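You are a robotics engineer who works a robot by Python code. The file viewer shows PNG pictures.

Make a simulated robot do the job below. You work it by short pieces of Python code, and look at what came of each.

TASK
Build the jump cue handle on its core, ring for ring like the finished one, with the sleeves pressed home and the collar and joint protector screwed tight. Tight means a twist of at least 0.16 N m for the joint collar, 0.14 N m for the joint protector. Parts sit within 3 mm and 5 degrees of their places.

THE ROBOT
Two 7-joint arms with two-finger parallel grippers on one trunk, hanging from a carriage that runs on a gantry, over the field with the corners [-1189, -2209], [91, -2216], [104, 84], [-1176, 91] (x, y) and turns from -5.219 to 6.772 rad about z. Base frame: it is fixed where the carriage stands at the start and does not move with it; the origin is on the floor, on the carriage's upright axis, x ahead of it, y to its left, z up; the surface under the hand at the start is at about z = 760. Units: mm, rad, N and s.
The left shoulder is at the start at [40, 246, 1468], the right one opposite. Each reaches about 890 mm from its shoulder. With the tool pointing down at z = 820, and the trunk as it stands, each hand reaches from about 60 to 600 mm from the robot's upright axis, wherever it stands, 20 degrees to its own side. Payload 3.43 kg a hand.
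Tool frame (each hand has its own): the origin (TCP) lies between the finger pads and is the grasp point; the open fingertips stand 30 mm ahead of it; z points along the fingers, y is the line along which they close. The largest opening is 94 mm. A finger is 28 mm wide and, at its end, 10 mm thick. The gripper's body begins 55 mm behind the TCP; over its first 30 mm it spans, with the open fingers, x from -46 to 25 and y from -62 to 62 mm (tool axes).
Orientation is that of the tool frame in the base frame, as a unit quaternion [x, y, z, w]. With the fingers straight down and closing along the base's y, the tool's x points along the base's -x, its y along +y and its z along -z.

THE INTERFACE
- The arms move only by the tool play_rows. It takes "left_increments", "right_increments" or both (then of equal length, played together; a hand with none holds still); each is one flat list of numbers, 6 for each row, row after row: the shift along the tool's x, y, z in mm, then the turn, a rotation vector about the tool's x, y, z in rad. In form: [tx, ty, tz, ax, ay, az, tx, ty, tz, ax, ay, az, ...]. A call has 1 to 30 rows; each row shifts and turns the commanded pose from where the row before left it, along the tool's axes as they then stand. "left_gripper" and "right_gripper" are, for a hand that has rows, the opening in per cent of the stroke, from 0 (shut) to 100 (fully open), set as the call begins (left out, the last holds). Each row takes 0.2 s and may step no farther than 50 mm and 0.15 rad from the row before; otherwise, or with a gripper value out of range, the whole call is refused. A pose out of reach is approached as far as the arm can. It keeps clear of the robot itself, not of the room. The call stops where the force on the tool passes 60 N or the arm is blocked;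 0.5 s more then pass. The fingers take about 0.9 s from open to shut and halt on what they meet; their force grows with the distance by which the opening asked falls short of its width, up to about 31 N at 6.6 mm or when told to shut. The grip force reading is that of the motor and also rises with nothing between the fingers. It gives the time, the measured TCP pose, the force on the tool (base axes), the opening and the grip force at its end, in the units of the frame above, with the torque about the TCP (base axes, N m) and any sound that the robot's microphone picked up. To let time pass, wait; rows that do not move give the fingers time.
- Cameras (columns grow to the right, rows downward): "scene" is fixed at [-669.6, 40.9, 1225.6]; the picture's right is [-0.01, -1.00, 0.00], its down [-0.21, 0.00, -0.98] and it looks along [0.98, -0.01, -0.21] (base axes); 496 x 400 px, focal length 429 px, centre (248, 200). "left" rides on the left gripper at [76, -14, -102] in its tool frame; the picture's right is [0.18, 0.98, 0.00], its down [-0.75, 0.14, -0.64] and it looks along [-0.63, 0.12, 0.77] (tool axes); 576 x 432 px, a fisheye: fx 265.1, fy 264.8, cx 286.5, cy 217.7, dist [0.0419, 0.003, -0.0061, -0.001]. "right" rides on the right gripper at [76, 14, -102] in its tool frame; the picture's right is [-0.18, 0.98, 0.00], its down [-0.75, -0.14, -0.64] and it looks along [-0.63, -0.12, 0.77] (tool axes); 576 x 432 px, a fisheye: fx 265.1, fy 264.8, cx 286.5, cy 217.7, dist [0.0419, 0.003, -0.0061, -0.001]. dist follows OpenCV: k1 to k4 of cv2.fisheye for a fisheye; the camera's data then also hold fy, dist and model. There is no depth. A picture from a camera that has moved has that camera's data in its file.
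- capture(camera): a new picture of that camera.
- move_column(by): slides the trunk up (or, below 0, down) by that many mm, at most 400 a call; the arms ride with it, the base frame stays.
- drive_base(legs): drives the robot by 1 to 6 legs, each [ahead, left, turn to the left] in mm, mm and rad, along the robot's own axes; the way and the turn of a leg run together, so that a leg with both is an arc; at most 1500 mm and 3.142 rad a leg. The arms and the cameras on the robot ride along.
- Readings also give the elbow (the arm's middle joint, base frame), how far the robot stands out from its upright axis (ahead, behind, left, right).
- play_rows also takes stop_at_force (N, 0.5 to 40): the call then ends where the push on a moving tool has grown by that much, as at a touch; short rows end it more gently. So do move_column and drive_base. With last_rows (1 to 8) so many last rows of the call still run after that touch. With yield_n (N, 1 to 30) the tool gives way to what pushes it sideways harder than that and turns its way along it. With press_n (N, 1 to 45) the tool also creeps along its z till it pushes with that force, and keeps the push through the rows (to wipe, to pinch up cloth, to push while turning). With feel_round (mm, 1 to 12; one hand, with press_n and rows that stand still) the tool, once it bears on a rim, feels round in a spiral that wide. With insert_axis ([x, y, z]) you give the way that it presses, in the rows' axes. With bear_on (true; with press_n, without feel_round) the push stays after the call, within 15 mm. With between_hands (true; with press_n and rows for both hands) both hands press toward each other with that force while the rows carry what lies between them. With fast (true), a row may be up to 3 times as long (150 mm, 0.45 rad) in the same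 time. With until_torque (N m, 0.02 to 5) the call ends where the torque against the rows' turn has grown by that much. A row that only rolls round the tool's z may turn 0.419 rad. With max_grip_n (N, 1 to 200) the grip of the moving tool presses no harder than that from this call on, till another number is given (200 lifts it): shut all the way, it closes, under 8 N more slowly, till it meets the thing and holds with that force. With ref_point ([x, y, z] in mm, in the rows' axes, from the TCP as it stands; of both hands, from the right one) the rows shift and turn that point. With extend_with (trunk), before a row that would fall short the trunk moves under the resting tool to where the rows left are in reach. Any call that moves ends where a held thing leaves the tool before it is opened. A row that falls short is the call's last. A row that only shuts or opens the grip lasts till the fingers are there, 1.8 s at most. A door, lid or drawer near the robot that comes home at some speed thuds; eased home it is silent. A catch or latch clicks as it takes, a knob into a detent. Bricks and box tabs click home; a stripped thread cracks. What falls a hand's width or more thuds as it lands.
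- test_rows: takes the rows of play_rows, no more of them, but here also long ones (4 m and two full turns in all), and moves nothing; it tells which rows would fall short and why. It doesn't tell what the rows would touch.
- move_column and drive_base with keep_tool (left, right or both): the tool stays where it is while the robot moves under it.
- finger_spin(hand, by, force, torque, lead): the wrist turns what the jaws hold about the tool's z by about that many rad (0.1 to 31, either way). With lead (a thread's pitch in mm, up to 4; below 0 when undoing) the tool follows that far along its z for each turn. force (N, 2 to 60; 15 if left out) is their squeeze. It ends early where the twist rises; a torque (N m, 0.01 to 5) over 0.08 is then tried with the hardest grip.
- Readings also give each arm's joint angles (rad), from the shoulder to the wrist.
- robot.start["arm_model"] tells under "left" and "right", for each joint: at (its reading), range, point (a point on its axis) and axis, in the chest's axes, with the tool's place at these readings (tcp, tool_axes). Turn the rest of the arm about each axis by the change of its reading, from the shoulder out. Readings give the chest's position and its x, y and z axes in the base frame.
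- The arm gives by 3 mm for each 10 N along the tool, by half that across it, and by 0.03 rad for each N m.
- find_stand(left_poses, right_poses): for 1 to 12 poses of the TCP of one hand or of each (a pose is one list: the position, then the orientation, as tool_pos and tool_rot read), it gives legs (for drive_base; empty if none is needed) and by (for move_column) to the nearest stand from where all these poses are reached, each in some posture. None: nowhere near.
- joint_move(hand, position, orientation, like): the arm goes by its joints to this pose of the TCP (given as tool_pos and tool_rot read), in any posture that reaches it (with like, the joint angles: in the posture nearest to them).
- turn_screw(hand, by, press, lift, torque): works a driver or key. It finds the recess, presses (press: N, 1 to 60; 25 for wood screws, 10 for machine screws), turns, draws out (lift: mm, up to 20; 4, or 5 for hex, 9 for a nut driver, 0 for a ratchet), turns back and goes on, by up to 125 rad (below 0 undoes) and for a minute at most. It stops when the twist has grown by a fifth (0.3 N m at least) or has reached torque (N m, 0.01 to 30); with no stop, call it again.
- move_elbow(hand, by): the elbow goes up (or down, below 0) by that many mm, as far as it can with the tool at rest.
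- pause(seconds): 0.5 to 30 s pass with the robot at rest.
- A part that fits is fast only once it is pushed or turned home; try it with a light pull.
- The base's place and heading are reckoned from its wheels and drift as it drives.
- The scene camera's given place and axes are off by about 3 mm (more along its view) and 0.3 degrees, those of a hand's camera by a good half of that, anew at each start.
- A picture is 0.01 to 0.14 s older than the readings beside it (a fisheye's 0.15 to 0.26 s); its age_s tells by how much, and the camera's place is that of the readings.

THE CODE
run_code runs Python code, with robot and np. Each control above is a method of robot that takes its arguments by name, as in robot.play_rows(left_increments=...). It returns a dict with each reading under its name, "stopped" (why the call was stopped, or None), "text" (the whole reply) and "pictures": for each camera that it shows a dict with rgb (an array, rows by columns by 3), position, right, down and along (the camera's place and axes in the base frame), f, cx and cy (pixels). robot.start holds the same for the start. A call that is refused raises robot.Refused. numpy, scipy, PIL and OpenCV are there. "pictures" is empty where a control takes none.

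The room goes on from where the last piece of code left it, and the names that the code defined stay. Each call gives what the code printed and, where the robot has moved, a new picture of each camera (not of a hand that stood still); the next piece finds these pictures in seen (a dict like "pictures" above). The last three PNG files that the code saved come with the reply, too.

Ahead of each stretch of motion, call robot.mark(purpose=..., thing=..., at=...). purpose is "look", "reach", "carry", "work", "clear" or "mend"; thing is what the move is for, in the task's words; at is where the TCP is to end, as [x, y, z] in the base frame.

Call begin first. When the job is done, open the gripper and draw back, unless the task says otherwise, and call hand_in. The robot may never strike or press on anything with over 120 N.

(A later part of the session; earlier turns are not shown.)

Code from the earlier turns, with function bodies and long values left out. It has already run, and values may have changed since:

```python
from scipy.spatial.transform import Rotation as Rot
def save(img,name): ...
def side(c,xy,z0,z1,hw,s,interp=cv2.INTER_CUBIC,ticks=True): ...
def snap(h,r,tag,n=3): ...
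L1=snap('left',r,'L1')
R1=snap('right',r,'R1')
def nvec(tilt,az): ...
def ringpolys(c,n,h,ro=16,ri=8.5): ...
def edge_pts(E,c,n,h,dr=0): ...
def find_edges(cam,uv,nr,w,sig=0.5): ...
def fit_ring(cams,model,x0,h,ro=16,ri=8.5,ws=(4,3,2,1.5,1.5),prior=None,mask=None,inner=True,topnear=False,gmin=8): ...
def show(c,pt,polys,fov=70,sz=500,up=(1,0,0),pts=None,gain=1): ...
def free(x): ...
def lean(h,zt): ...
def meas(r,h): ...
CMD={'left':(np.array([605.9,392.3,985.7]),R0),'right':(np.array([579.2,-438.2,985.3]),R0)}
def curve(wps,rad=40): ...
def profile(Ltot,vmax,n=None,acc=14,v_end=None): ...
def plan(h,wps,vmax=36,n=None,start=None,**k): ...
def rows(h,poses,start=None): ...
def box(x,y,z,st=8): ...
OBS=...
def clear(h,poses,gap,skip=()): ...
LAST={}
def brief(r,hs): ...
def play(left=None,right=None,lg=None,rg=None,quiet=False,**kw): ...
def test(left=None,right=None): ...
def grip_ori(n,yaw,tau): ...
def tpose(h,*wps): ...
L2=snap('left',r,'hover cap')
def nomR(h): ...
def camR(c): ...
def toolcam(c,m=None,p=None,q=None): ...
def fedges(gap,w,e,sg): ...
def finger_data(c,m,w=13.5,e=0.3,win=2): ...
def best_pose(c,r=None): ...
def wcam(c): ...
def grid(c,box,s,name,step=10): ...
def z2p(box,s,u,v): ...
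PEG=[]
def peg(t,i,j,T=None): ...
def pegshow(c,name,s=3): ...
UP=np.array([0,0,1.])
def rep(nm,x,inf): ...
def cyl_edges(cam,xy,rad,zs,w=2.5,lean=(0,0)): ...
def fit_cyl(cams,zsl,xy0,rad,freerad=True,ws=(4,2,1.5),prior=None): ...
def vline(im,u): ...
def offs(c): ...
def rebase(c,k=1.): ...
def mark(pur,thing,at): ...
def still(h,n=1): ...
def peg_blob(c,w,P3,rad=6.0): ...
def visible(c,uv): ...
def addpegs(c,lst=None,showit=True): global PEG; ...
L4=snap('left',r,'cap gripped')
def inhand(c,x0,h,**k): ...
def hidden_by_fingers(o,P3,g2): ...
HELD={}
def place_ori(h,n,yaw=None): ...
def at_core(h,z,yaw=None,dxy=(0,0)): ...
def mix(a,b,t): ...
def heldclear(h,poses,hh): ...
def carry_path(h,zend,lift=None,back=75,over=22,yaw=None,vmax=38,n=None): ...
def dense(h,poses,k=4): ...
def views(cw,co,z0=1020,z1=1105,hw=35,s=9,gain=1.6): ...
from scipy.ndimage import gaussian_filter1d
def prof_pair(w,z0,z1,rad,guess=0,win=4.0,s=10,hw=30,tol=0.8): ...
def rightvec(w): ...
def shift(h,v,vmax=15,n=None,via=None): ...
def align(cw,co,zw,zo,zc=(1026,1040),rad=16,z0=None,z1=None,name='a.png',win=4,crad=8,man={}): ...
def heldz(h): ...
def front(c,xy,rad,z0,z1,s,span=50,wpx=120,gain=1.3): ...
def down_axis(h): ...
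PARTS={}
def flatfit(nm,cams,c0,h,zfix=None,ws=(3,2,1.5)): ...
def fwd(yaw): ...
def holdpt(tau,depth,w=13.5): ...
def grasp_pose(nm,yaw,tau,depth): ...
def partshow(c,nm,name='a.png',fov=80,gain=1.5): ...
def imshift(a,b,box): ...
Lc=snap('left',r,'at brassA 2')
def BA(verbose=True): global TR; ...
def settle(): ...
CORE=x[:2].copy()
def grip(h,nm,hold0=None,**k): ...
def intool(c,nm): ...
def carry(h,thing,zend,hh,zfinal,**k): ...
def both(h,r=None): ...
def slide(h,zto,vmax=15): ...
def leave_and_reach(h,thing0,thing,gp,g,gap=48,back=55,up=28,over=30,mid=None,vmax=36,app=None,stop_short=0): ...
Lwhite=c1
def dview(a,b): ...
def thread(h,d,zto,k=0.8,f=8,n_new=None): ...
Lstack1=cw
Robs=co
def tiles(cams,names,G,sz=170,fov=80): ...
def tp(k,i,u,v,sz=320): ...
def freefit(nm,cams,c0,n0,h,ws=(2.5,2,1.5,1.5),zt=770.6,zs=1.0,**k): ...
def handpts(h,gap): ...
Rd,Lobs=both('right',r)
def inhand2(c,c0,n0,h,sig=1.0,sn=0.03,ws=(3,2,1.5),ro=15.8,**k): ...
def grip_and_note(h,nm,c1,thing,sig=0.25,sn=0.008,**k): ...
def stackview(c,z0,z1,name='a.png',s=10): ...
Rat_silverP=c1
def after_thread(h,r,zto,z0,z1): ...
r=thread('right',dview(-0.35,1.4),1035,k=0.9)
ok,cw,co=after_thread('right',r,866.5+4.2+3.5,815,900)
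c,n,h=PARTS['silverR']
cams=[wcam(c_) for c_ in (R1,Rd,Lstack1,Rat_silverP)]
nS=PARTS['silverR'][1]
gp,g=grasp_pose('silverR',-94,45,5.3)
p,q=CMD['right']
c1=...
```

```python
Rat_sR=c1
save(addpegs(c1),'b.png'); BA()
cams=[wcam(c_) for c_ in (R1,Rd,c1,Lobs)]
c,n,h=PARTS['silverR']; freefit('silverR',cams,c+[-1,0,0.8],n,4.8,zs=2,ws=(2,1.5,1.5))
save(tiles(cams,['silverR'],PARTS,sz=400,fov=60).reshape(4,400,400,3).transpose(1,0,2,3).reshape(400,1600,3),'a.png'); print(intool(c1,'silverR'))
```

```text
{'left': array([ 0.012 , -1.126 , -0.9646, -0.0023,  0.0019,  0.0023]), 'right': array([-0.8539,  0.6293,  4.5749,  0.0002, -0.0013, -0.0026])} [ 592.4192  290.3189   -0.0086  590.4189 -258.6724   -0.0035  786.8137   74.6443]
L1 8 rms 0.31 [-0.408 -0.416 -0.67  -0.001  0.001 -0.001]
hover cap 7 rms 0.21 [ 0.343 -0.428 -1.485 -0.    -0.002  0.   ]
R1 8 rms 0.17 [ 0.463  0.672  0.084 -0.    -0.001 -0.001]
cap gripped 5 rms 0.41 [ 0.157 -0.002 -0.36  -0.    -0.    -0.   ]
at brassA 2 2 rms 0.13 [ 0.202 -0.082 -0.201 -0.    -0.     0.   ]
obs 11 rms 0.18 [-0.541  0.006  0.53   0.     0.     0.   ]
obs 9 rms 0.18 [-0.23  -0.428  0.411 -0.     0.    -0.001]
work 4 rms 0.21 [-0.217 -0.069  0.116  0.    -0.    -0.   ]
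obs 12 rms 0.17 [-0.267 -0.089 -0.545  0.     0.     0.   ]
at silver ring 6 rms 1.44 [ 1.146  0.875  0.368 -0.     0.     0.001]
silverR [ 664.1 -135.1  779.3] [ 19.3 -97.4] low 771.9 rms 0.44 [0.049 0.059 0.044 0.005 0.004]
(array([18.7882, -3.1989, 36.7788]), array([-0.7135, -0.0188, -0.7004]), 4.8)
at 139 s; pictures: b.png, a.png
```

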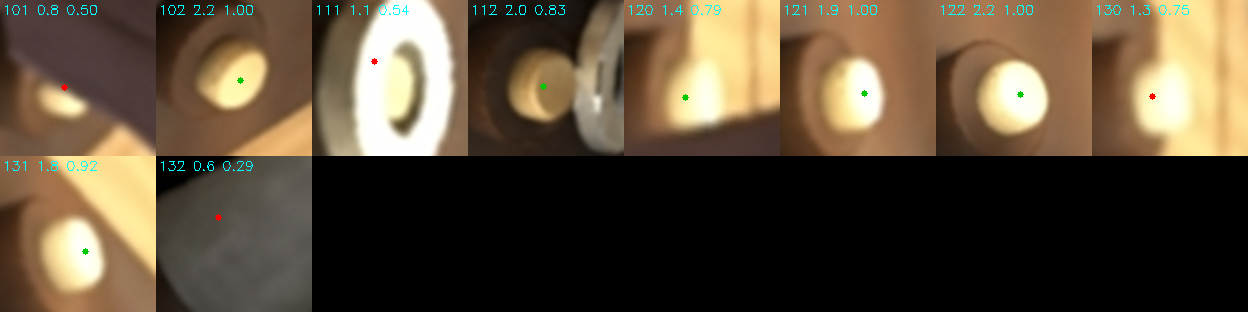

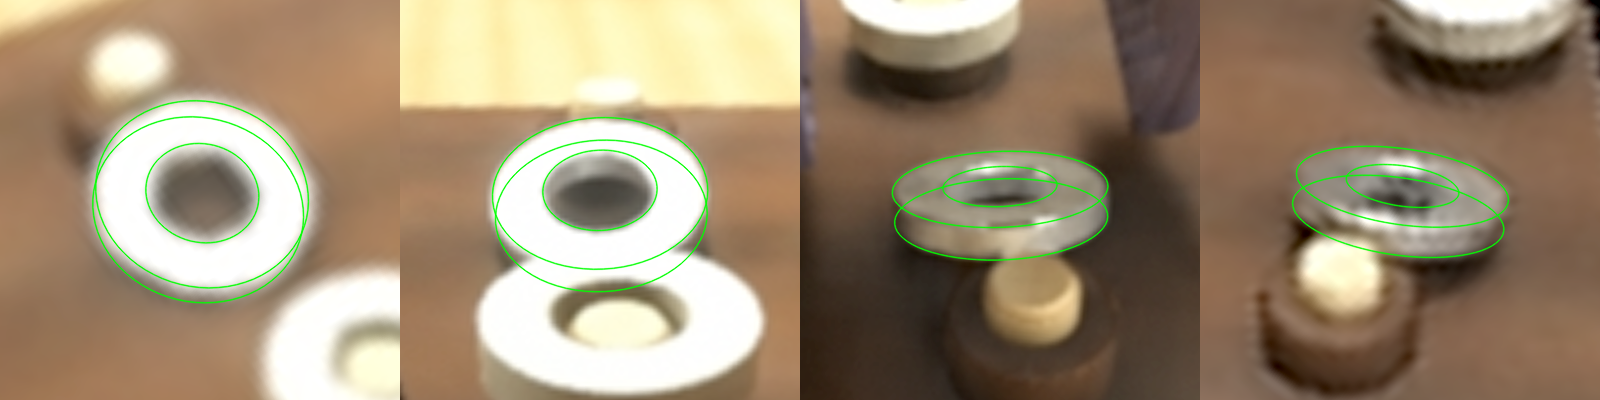

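```python
PEG[:]=[o for o in PEG if not (o[0] is c1 and (o[1:4] in ((1,1,2),(1,2,0))))]; BA()
cams=[wcam(c_) for c_ in (R1,Rd,c1,Lobs)]
c,n,h=PARTS['silverR']; freefit('silverR',cams,c,n,4.8,zs=2,ws=(2,1.5,1.5)); print(intool(c1,'silverR'))
nS=PARTS['silverR'][1]; gp,g=grasp_pose('silverR',-96,45,5.6)
rebase(c1,0.8)
pl=plan('right',[(gp+nS*8,g,5),(gp,g)],n=4); print(clear('right',pl,46))
r=play(right=pl,stop_at_force=4); r=settle(); c1=snap('right',r,'at silverR'); print(r['right_mean force'])
partshow(c1,'silverR'); print(holdpt(45,5.6))
```

```text
{'left': array([ 0.0014, -1.0924, -0.979 , -0.0022,  0.002 ,  0.0024]), 'right': array([-1.0342,  0.6467,  4.5017,  0.0002,  0.    , -0.0024])} [ 592.3744  290.3288   -0.0089  590.3339 -258.7416   -0.0031  786.8364   74.6285]
L1 8 rms 0.31 [-0.401 -0.408 -0.699 -0.001  0.001 -0.001]
hover cap 7 rms 0.21 [ 0.309 -0.452 -1.488 -0.    -0.002  0.   ]
R1 8 rms 0.17 [ 0.509  0.62   0.167 -0.    -0.001 -0.   ]
cap gripped 5 rms 0.41 [ 0.126 -0.026 -0.355 -0.    -0.    -0.   ]
at brassA 2 2 rms 0.13 [ 0.191 -0.091 -0.194 -0.    -0.     0.   ]
obs 11 rms 0.18 [-0.415  0.008  0.631  0.     0.     0.   ]
obs 9 rms 0.18 [-0.115 -0.419  0.521 -0.    -0.    -0.001]
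work 4 rms 0.22 [-0.313 -0.057  0.132  0.    -0.     0.   ]
obs 12 rms 0.17 [-0.287 -0.095 -0.545  0.     0.     0.   ]
at silver ring 4 rms 0.22 [0.963 0.94  0.166 0.001 0.    0.   ]
silverR [ 664.  -134.8  779.3] [ 19.5 -97.2] low 771.8 rms 0.44 [0.05  0.057 0.043 0.005 0.004]
(array([18.842 , -3.133 , 36.5958]), array([-0.7146, -0.0175, -0.6993]), 4.8)
{'fing-z': 773.8, 'fing-collar': 40.7}
right t 139.9 pos [ 664.5 -133.9  806.7] off [ 0.5 -1.7 -0.2] roff [-0.007 -0.001 -0.002] F [0.2, -0.2, -0.3] T [-0.01, 0.02, -0.01] gap 45.8 gf 0.0 
   q [0.597, 0.058, -0.621, 0.791, 0.056, -1.518, 2.091] chest z 1370.2
STOP: None | ["right joints allow a turn about the tool's z of: [1.92, -6.109]"]
[-0.12, -0.26, -0.34]
silverR in tool [10.8  0.3 25.7] [-0.711  0.004 -0.704]
[ 9.5402  0.     26.0402]
at 140 s; pictures: scene, right, a.png
```

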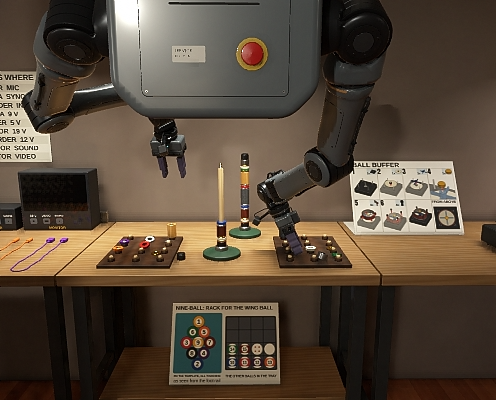

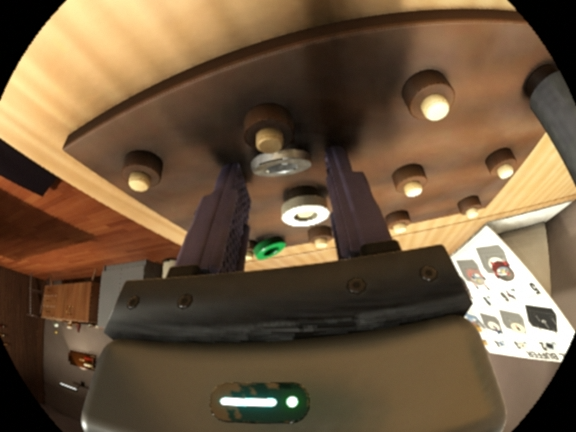

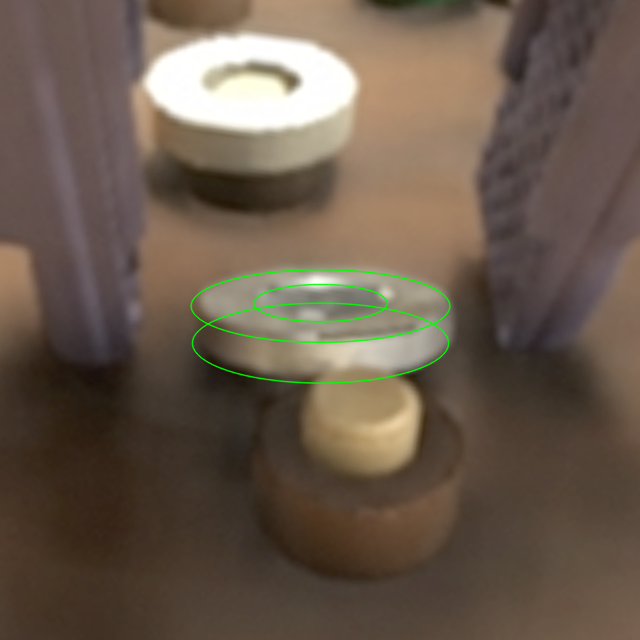

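```python
save(addpegs(c1,[(1,0,2),(1,2,2),(1,2,1),(1,3,1)]),'c.png'); BA(False); Rat_sR2=c1
cg=grip_and_note('right','silverR',c1,'silver ring',sig=0.4,sn=0.015)
cw,co=carry('right','silver ring',1057,5,880,over=30,lift=nS*15+[0,0,28])
d=align(cw,co,(1055.5,1058.5),(1053,1056),rad=15.7)
```

```text
gap 31.0 30.8 [-0.7, 0.2, -0.3]
in hand [10.1 -0.1 25.8] tau 45.5 side -0.3 prior [10.3 -0.1 26. ] 45.3 rms 0.10
24 {'fing-z': 776.5, 'fing-core': 7.1} held-core 15.3
every row is in reach
right t 146.8 pos [ 664.1   97.8 1082.9] off [-0.9 -0.1  0.6] roff [0.005 0.002 0.004] F [-0.2, -0.2, 0.1] T [0.04, 0.01, 0.03] gap 30.9 gf 31.1 
   q [0.567, 0.176, -0.553, 1.744, -1.038, -1.066, 1.157] chest z 1371.0
right core -0.75 r7.85 s15 | part 1.30 r15.90 s57
left core -1.15 r7.75 s28 | part 2.80 r16.05 s54
part minus core [-2.2  -3.58] per view [2.05 3.95]
at 147 s; pictures: scene, right, c.png, b.png, a.png
```

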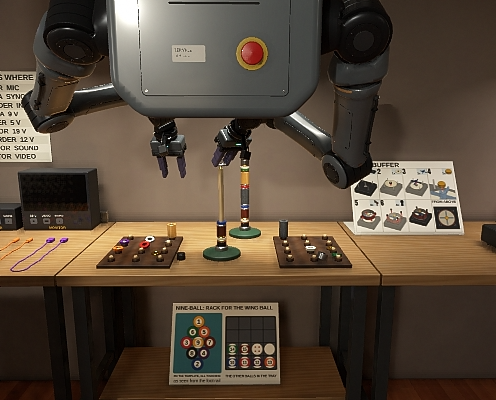

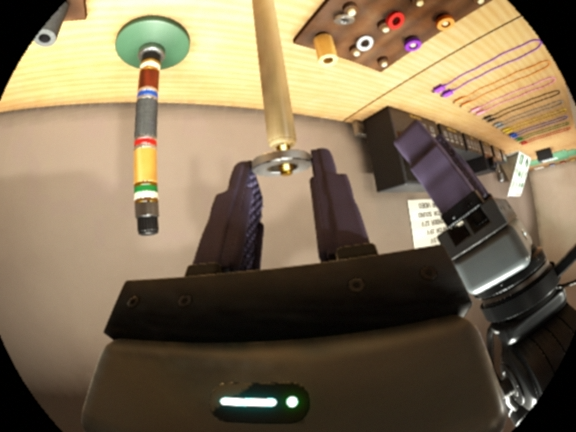

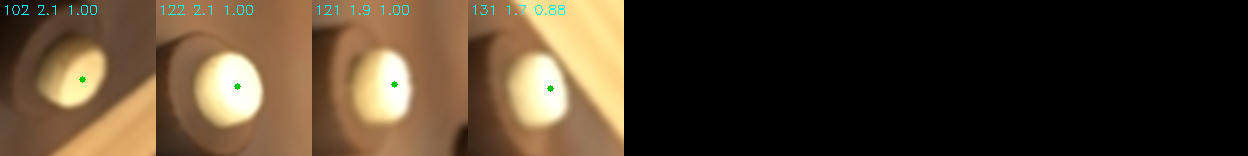

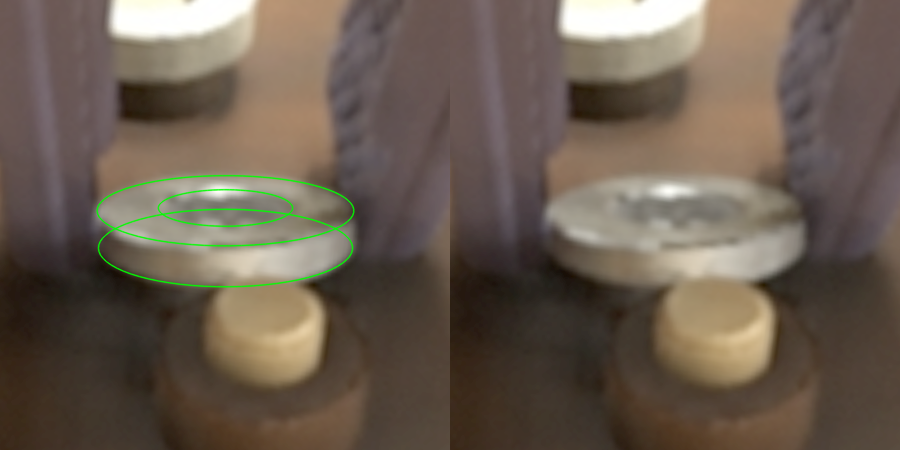

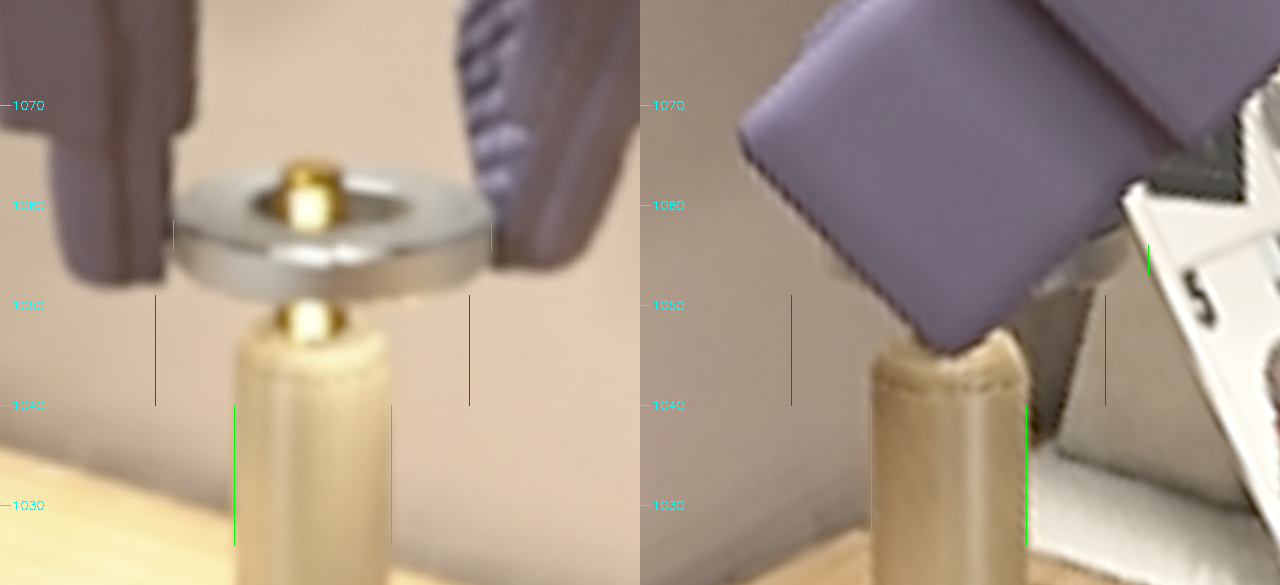

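```python
AOFF={'right':np.array([1.6,1.4]),'left':np.array([0.6,-0.2])}
def at_core(h,z,yaw=None,dxy=(0,0)):
    c,n=HELD[h]; q=place_ori(h,n,yaw); return np.r_[CORE+AOFF[h]+dxy,z]-q.apply(c),q
r=thread('right',dview(2.0,2.8),1036,k=0.85)
ok,cw,co=after_thread('right',r,875.5+2+6,825,910)
cams=[wcam(c_) for c_ in (Robs,Lobs,Lstack1,cw)]
x,inf=fit_ring(cams,lambda x:(x[:3],UP,x[3]),[*peg(1,3,2)[:2],810,58],58,ro=15.7,ri=8.3,ws=(3,2,1.5)); rep('grey',x,inf); print(peg(1,3,2)); PARTS['grey']=(x[:3].copy(),UP,x[3])
save(tiles(cams,['grey'],PARTS,sz=400).reshape(4,400,400,3).transpose(1,0,2,3).reshape(400,1600,3),'b.png')
```

```text
right t 148.4 pos [ 664.2   98.4 1062.5] off [-1.8 -2.   1.2] roff [0.003 0.004 0.001] F [0.4, -0.7, -0.3] T [-0.02, -0.02, 0.02] gap 30.9 gf 31.2 
   q [0.552, 0.211, -0.614, 1.723, -0.908, -1.03, 1.082] chest z 1371.0
STOP: None | ["right joints allow a turn about the tool's z of: [1.571, -5.411]"]
right t 151.3 pos [665.   99.7 909.1] off [-1.  -0.7  0.3] roff [0.001 0.004 0.   ] F [0.2, -2.2, -0.1] T [0.0, 0.01, 0.0] gap 30.9 gf 30.2 
   q [0.49, 0.291, -0.922, 1.457, -0.333, -0.728, 0.766] chest z 1370.7
STOP: None | ["right joints allow a turn about the tool's z of: [1.745, -5.236]"]
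grey [ 814.8  -111.01  809.39   56.43] sd [0.15 0.11 0.12 0.19] rms 0.56 331
[ 814.2654 -110.4621  786.8678]
at 152 s; pictures: scene, right, a.png, b.png
```

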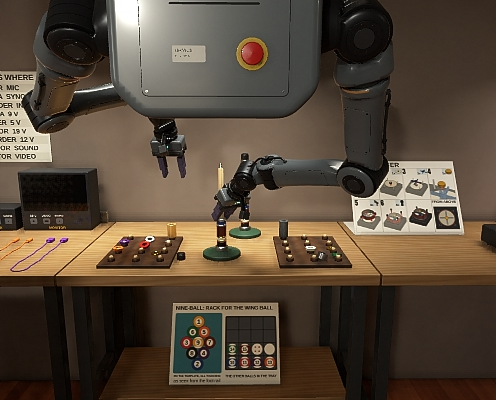

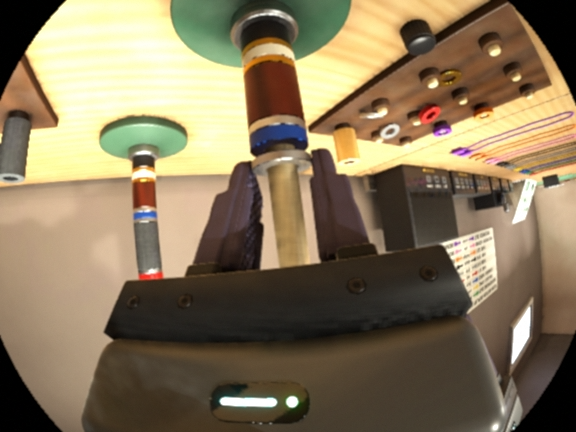

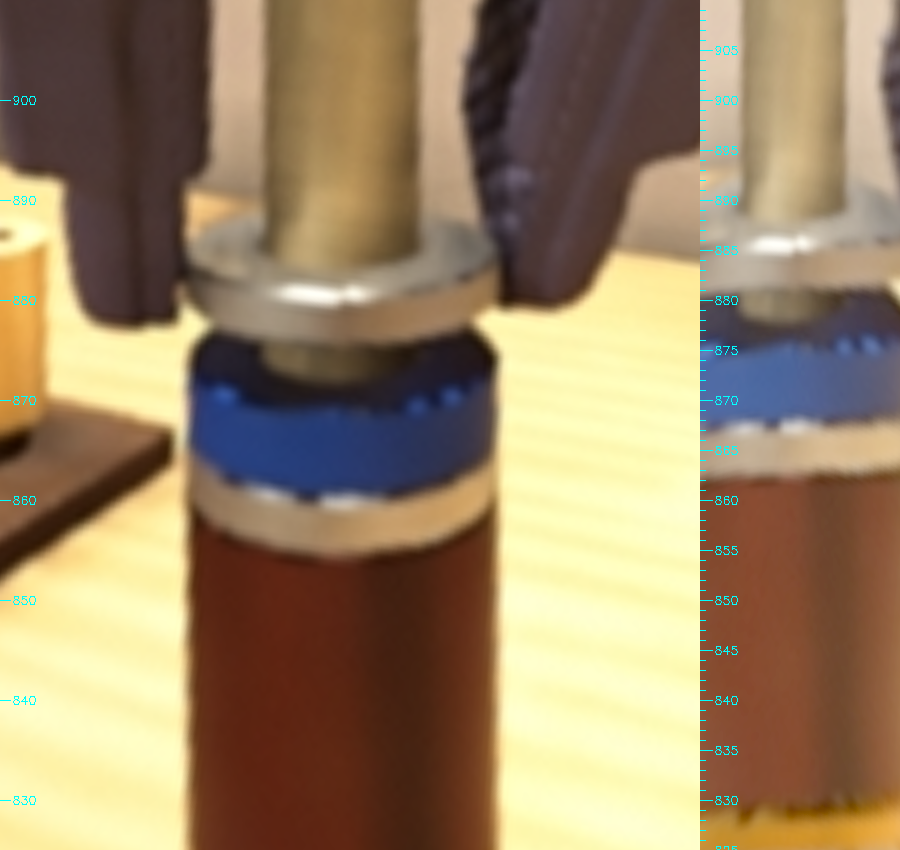

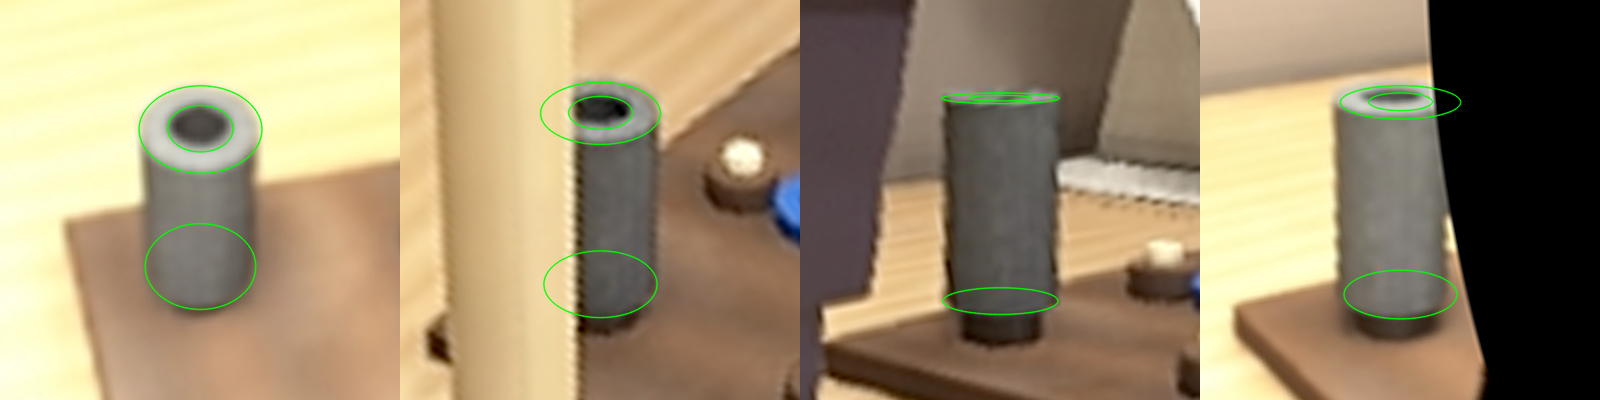

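```python
PARTS['grey']=(np.array([814.8,-110.5,809.8]),UP,57.5)
gp,g=grasp_pose('grey',22,45,10); rebase(cw,0.5); p,q=CMD['right']; OBS.pop('grey')
c1=leave_and_reach('right','silver ring','grey sleeve',gp,g,gap=50,up=5,over=55,app=-g.apply([0,0,1.]),mid=[(np.array([660,-40,900.]),mix(q,g,.4),60)])
partshow(c1,'grey',fov=100); print(holdpt(45,10))
```

```text
13 {'fing-z': 799.8, 'fing-core': 15.2, 'body-core': 11.4, 'cam-z': 824.9}
every row is in reach
right t 156.3 pos [ 801.1 -114.8  832.1] off [-2.9  0.1  1.5] roff [ 0.001 -0.    -0.002] F [0.3, -0.7, 0.4] T [0.0, 0.02, -0.03] gap 49.8 gf 0.1 
   q [0.691, 0.295, -0.775, 0.726, -0.363, -0.255, 0.677] chest z 1371.0
grey in tool [ 4.8 -1.5 27.1] [-0.707  0.002 -0.708]
[ 6.4289  0.     22.9289]
at 156 s; pictures: scene, right, a.png
```

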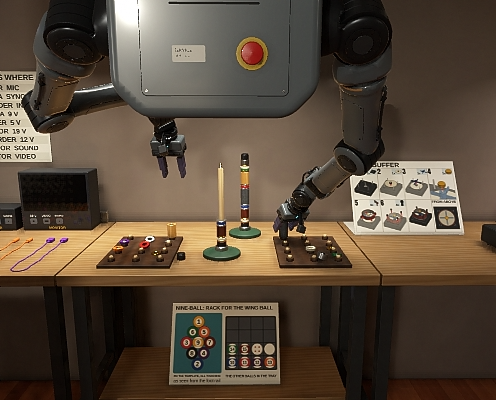

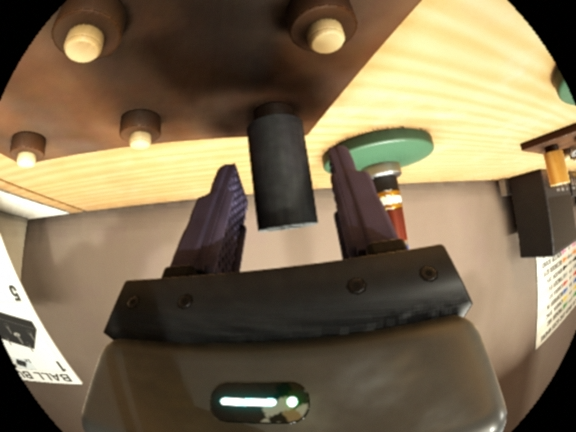

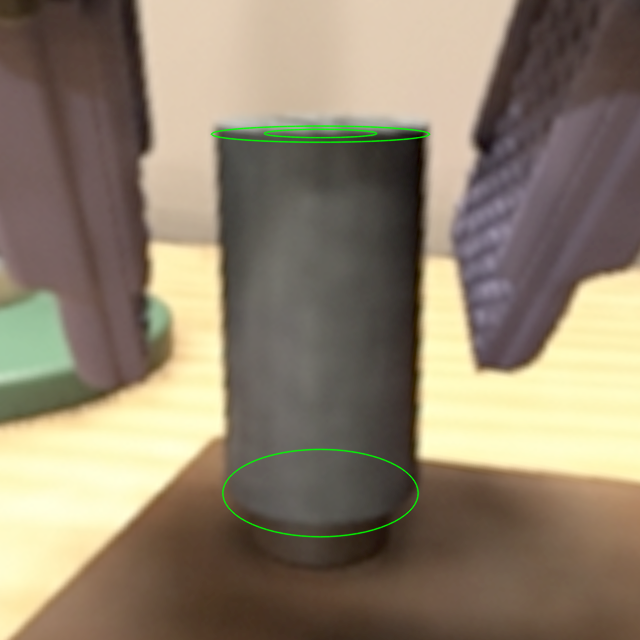

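```python
PARTS['grey']=(np.array([814.8,-110.5,811.0]),UP,58)
cg=grip_and_note('right','grey',c1,'grey sleeve',sig=0.4,sn=0.008)
cw,co=carry('right','grey sleeve',1055+29,58,910,over=28,lift=[0,0,35])
d=align(cw,co,(1058,1066),(1058,1066),z1=1120,rad=15.7)
```

```text
gap 30.9 30.8 [0.1, -0.5, -0.8]
in hand [ 1.3 -0.5 30. ] tau 47.9 side -0.3 prior [ 4.  -1.5 26.2] 45.0 rms 0.38
15 {'fing-z': 803.2, 'fing-core': 13.8, 'cam-z': 828.4} held-core 14.9
every row is in reach
right t 161.4 pos [ 662.1   92.7 1104.4] off [ 3.8 -0.8 -0.7] roff [ 0.002  0.003 -0.005] F [0.0, -0.6, -0.5] T [-0.04, 0.0, 0.04] gap 30.9 gf 31.0 
   q [0.696, 0.309, -0.714, 1.803, -1.038, -0.969, 1.374] chest z 1370.3
right core -0.65 r7.75 s47 | part 2.90 r15.50 s120
left core -1.45 r7.75 s24 | part -0.50 r15.80 s138
part minus core [ 1.4  -3.29] per view [3.55 0.95]
at 161 s; pictures: scene, right, b.png, a.png
```

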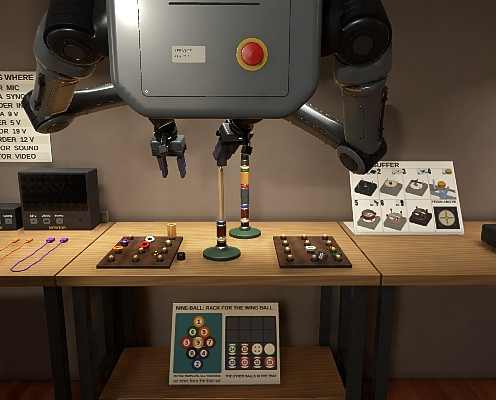

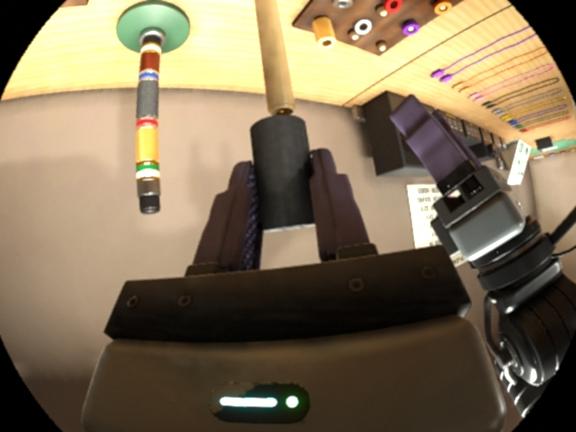

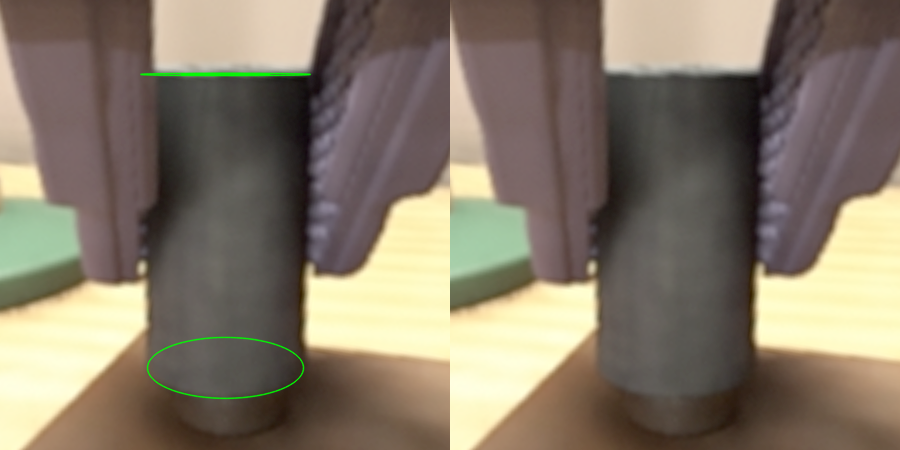

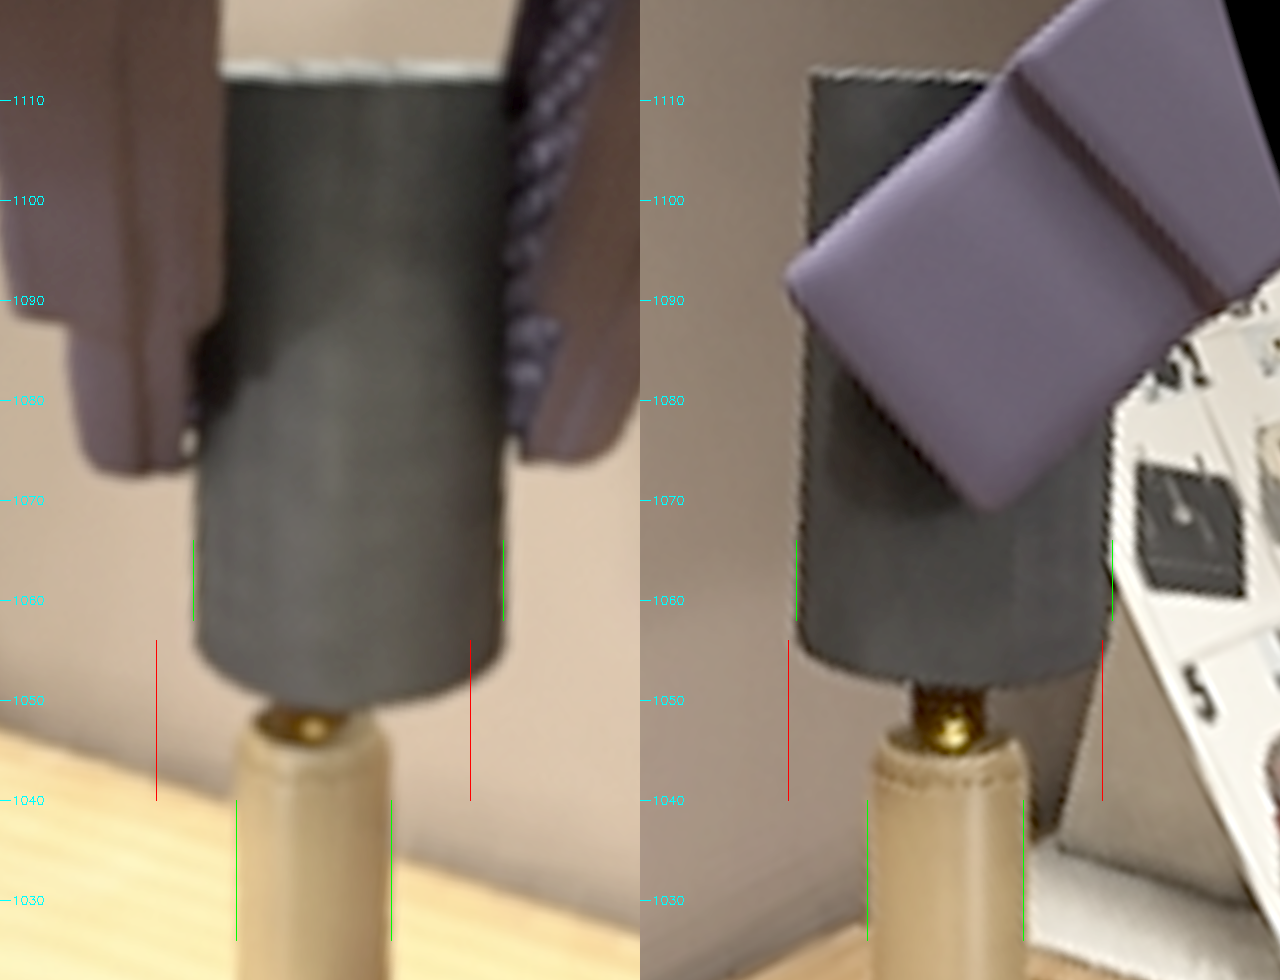

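```python
def level(h,d,dz,tiltview,k=0.9):
    """tiltview: lean of the part's top toward the right of the two pictures, in degrees"""
    p,q=CMD[h]; c=p+q.apply(HELD[h][0]); t=np.linalg.solve(LAST['A'],np.radians(tiltview)); w=np.r_[t,1]/np.linalg.norm(np.r_[t,1])
    HELD[h]=(HELD[h][0],q.inv().apply(w)); q2=Rot.from_rotvec(np.cross(w,UP))*q; p2=c-k*np.r_[d[:2],0]-q2.apply(HELD[h][0])
    return [((p+p2)/2,mix(q,q2,.5)),(p2+[0,0,dz*.4],q2),(p2+[0,0,dz],q2)]
r=play(right=level('right',dview(3.7,1.55),-5,(0.3,1.55)),stop_at_force=6)
cw,co=both('right')
d=align(cw,co,(1053,1061),(1053,1061),z1=1115,rad=15.7)
def edge_lean(c,zs,side_,rad=15.7):
    w=wcam(c); o=[]
    for z in zs:
        im=np.sqrt(side(w,CORE,z-3,z+3,30,10,ticks=False).astype(float)*255).mean(0); g=np.linalg.norm(gaussian_filter1d(im,3.5,axis=0,order=1),axis=1); u=np.arange(len(g))/10-30
        m=abs(u-side_*rad)<3.5; o.append(u[m][g[m].argmax()])
    return np.round(o,2)
print(edge_lean(co,[1056,1064,1072,1100,1104],-1),edge_lean(cw,[1056,1064,1072,1100,1104],1))
```

```text
right t 162.3 pos [ 659.5   96.9 1099.4] off [ 1.6 -0.3 -1.3] roff [ 0.005 -0.001 -0.005] F [0.2, -0.6, 0.3] T [0.03, 0.0, -0.02] gap 30.9 gf 31.6 
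   q [0.702, 0.29, -0.719, 1.787, -1.063, -0.984, 1.391] chest z 1370.3
STOP: None | ["right joints allow a turn about the tool's z of: [2.094, -5.585]"]
right core -0.65 r7.75 s39 | part -1.80 r15.70 s122
left core -1.15 r7.75 s30 | part -1.05 r16.05 s113
part minus core [-0.82  0.87] per view [-1.15  0.1 ]
[-17.1 -17.1 -17.  -16.8 -16.9] [13.9 13.8 13.9 16.4 15.8]
at 163 s; pictures: scene, right, a.png
```

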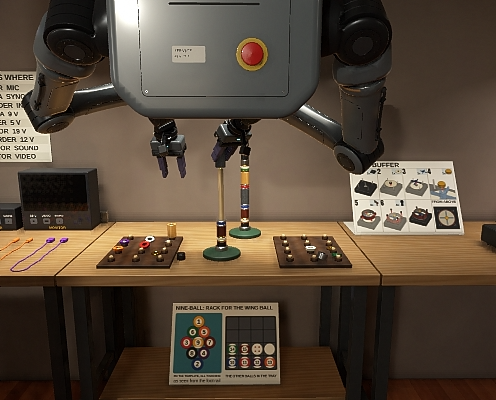

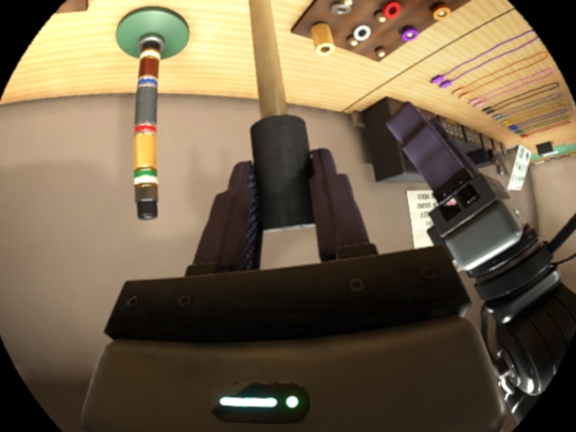

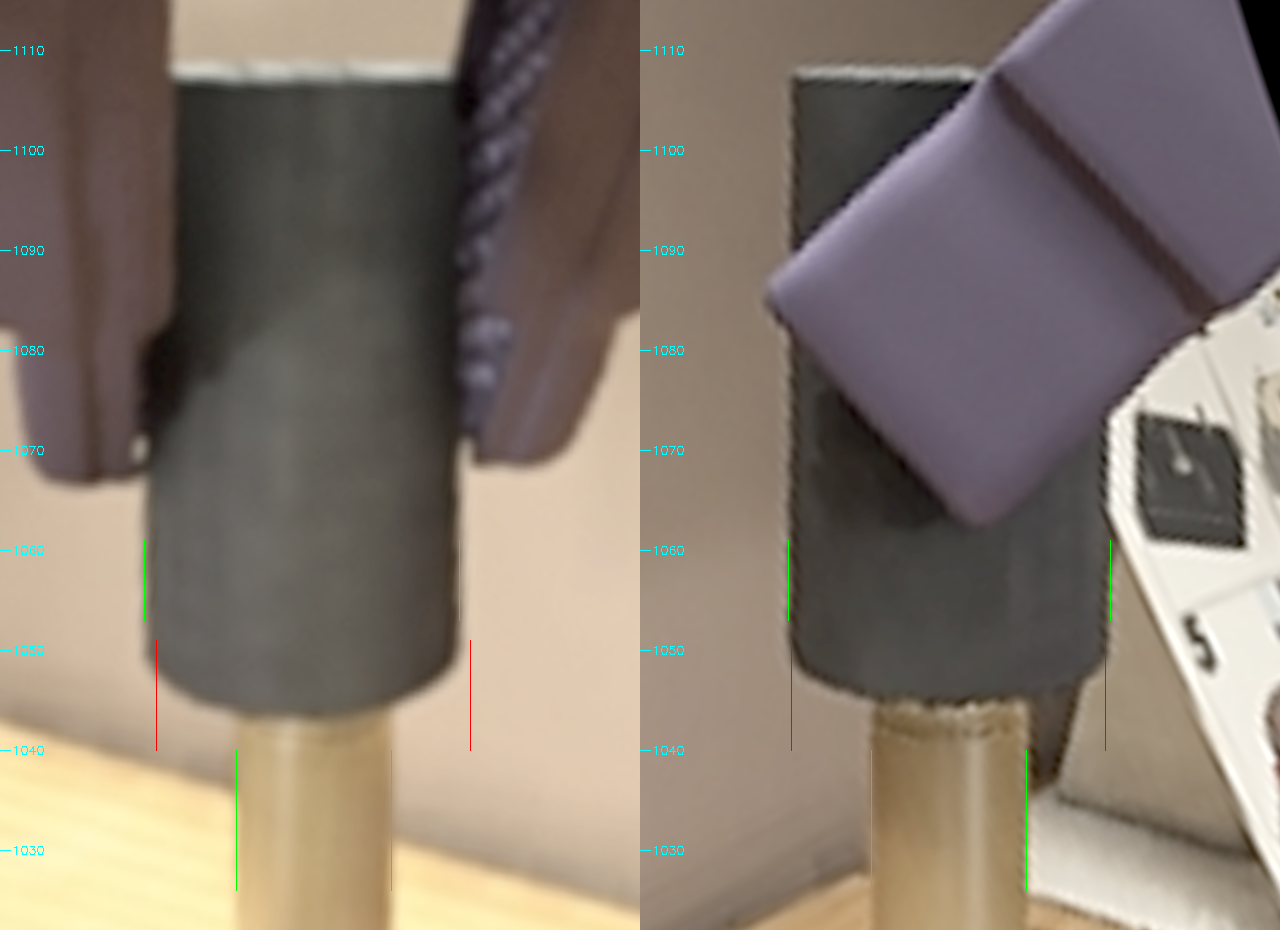

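```python
r=thread('right',dview(-1.15,0.1),1047-48+29,k=0.65)
assert not r['stopped']
r=slide('right',909.5+18,vmax=14)
mark('work','grey sleeve',at_core('right',909.5)[0])
r=play(right=shift('right',[0,0,905-heldz('right')],n=6,vmax=4),stop_at_force=14)
cw,co=both('right'); print(LAST['r']['right_mean force'],heldz('right'))
stackview(cw,850,960,s=9);
```

```text
right t 165.9 pos [ 660.7   96.  1049.5] off [ 2.3 -0.7 -0.2] roff [ 0.006 -0.003 -0.005] F [2.9, 3.2, 0.4] T [-0.01, -0.07, -0.02] gap 30.9 gf 30.9 
   q [0.653, 0.358, -0.838, 1.752, -0.784, -0.923, 1.216] chest z 1370.5
STOP: None | ["right joints allow a turn about the tool's z of: [2.269, -5.411]"]
right t 168.0 pos [661.   96.3 948.4] off [ 2.6 -0.4 -0.8] roff [ 0.006 -0.003 -0.005] F [2.8, 0.1, 0.5] T [0.0, 0.0, -0.02] gap 30.9 gf 31.3 
   q [0.586, 0.382, -1.021, 1.585, -0.389, -0.768, 0.963] chest z 1370.5
STOP: None | ["right joints allow a turn about the tool's z of: [2.269, -5.236]"]
right t 169.5 pos [659.6  96.2 930.2] off [ 1.2 -0.5  3.5] roff [ 0.008 -0.002 -0.004] F [-0.5, 1.9, 5.9] T [-0.05, 0.18, -0.03] gap 30.9 gf 30.9 
   q [0.576, 0.375, -1.044, 1.539, -0.34, -0.728, 0.929] chest z 1370.7
STOP: None | ["right joints allow a turn about the tool's z of: [2.269, -5.236]", 'heard: snap']
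[-1.27, 1.71, 6.11] 905.0
at 170 s; pictures: scene, right, a.png
```

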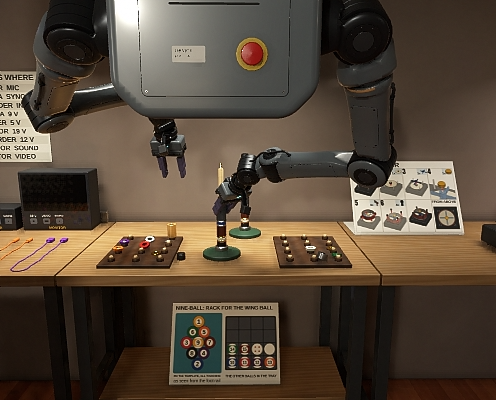

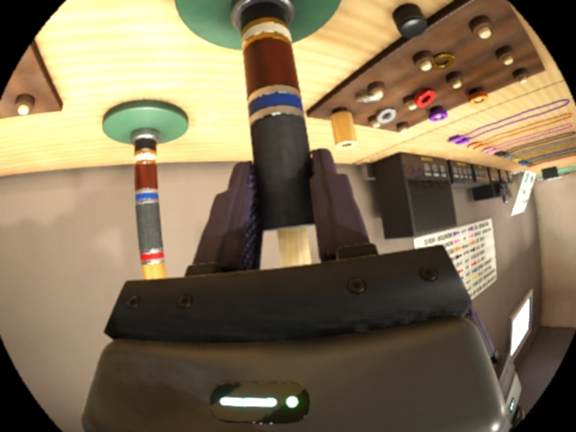

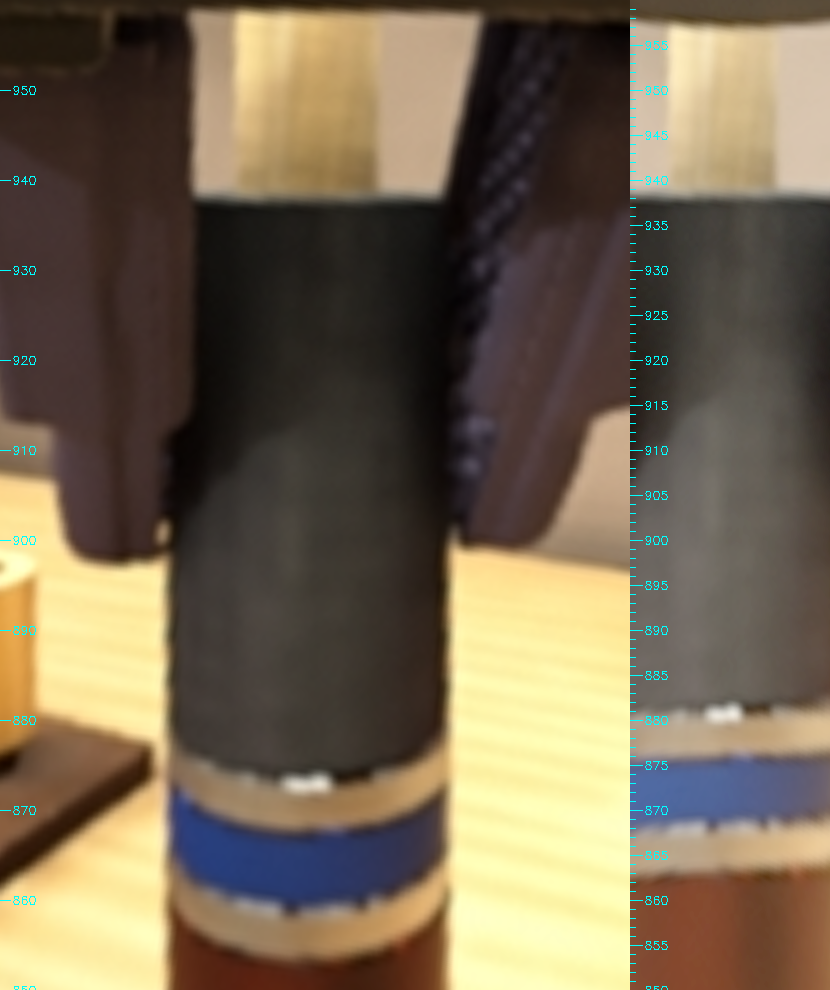

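```python
Rgrey=cw; Lobs2=co
addpegs(Lobs2,[(0,1,1),(0,1,2),(0,2,1),(0,2,2),(0,3,2)]); BA(False)
WLo,W2,W4,Ww,W1=[wcam(c_) for c_ in (Lobs2,L2,L4,Lwhite,L1)]
freefit('red',[WLo,W2,W4,W1],[717,364,781],nvec(19,180),8.3,zs=2,ws=(4,3,2,1.5))
freefit('silverF',[WLo,W2,W4,W1],[791,363,779],nvec(19,180),4.8,zs=2,ws=(4,3,2,1.5))
freefit('silverB',[WLo,W2,W4],[766,294,779],nvec(19,12),4.8,zs=2,ws=(4,3,2,1.5))
freefit('brassC',[W2,W4,W1,wcam(Lc)],[658,315,773.3],UP,4.8,zs=1,ws=(3,2,1.5))
x,inf=fit_ring([WLo,W2,W4,Ww],lambda x:(x[:3],UP,x[3]),[*peg(0,3,0)[:2],804,45],45,ro=15.7,ri=8.3,ws=(3,2,1.5)); rep('maple',x,inf); PARTS['maple']=(x[:3].copy(),UP,x[3])
for nm,pg in (('red',(0,2,1)),('silverF',(0,3,1)),('silverB',(0,2,0)),('brassC',(0,1,0))):
    v=PARTS[nm][0]-peg(*pg); print(nm,np.hypot(*v[:2]),np.degrees(np.arctan2(v[1],v[0])))
save(tiles([WLo,W2,W4,Ww],['red','silverF','silverB','brassC','maple'],PARTS,sz=320,fov=70),'a.png')
```

```text
red [720.4 364.5 780.3] [ 22.4 172.3] low 770.5 rms 0.33 [0.103 0.061 0.091 0.011 0.009]
silverF [792.9 362.  778.2] [  19.8 -167.3] low 770.6 rms 0.34 [0.144 0.068 0.097 0.008 0.009]
silverB [763.5 292.  778.8] [23.9 16.9] low 770.3 rms 0.42 [0.179 0.126 0.133 0.006 0.006]
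brassC [658.  314.6 773.2] [  2.1 -24.6] low 770.2 rms 0.49 [0.084 0.098 0.089 0.006 0.006]
maple [817.22 287.91 803.67  45.89] sd [0.11 0.07 0.06 0.09] rms 0.30 421
red 21.90809783075853 177.14574732109583
silverF 23.931547797793662 -178.2684301761863
silverB 22.14913430284409 8.133463676731573
brassC 26.554475436819523 109.5922598115117
at 170 s; pictures: a.png
```

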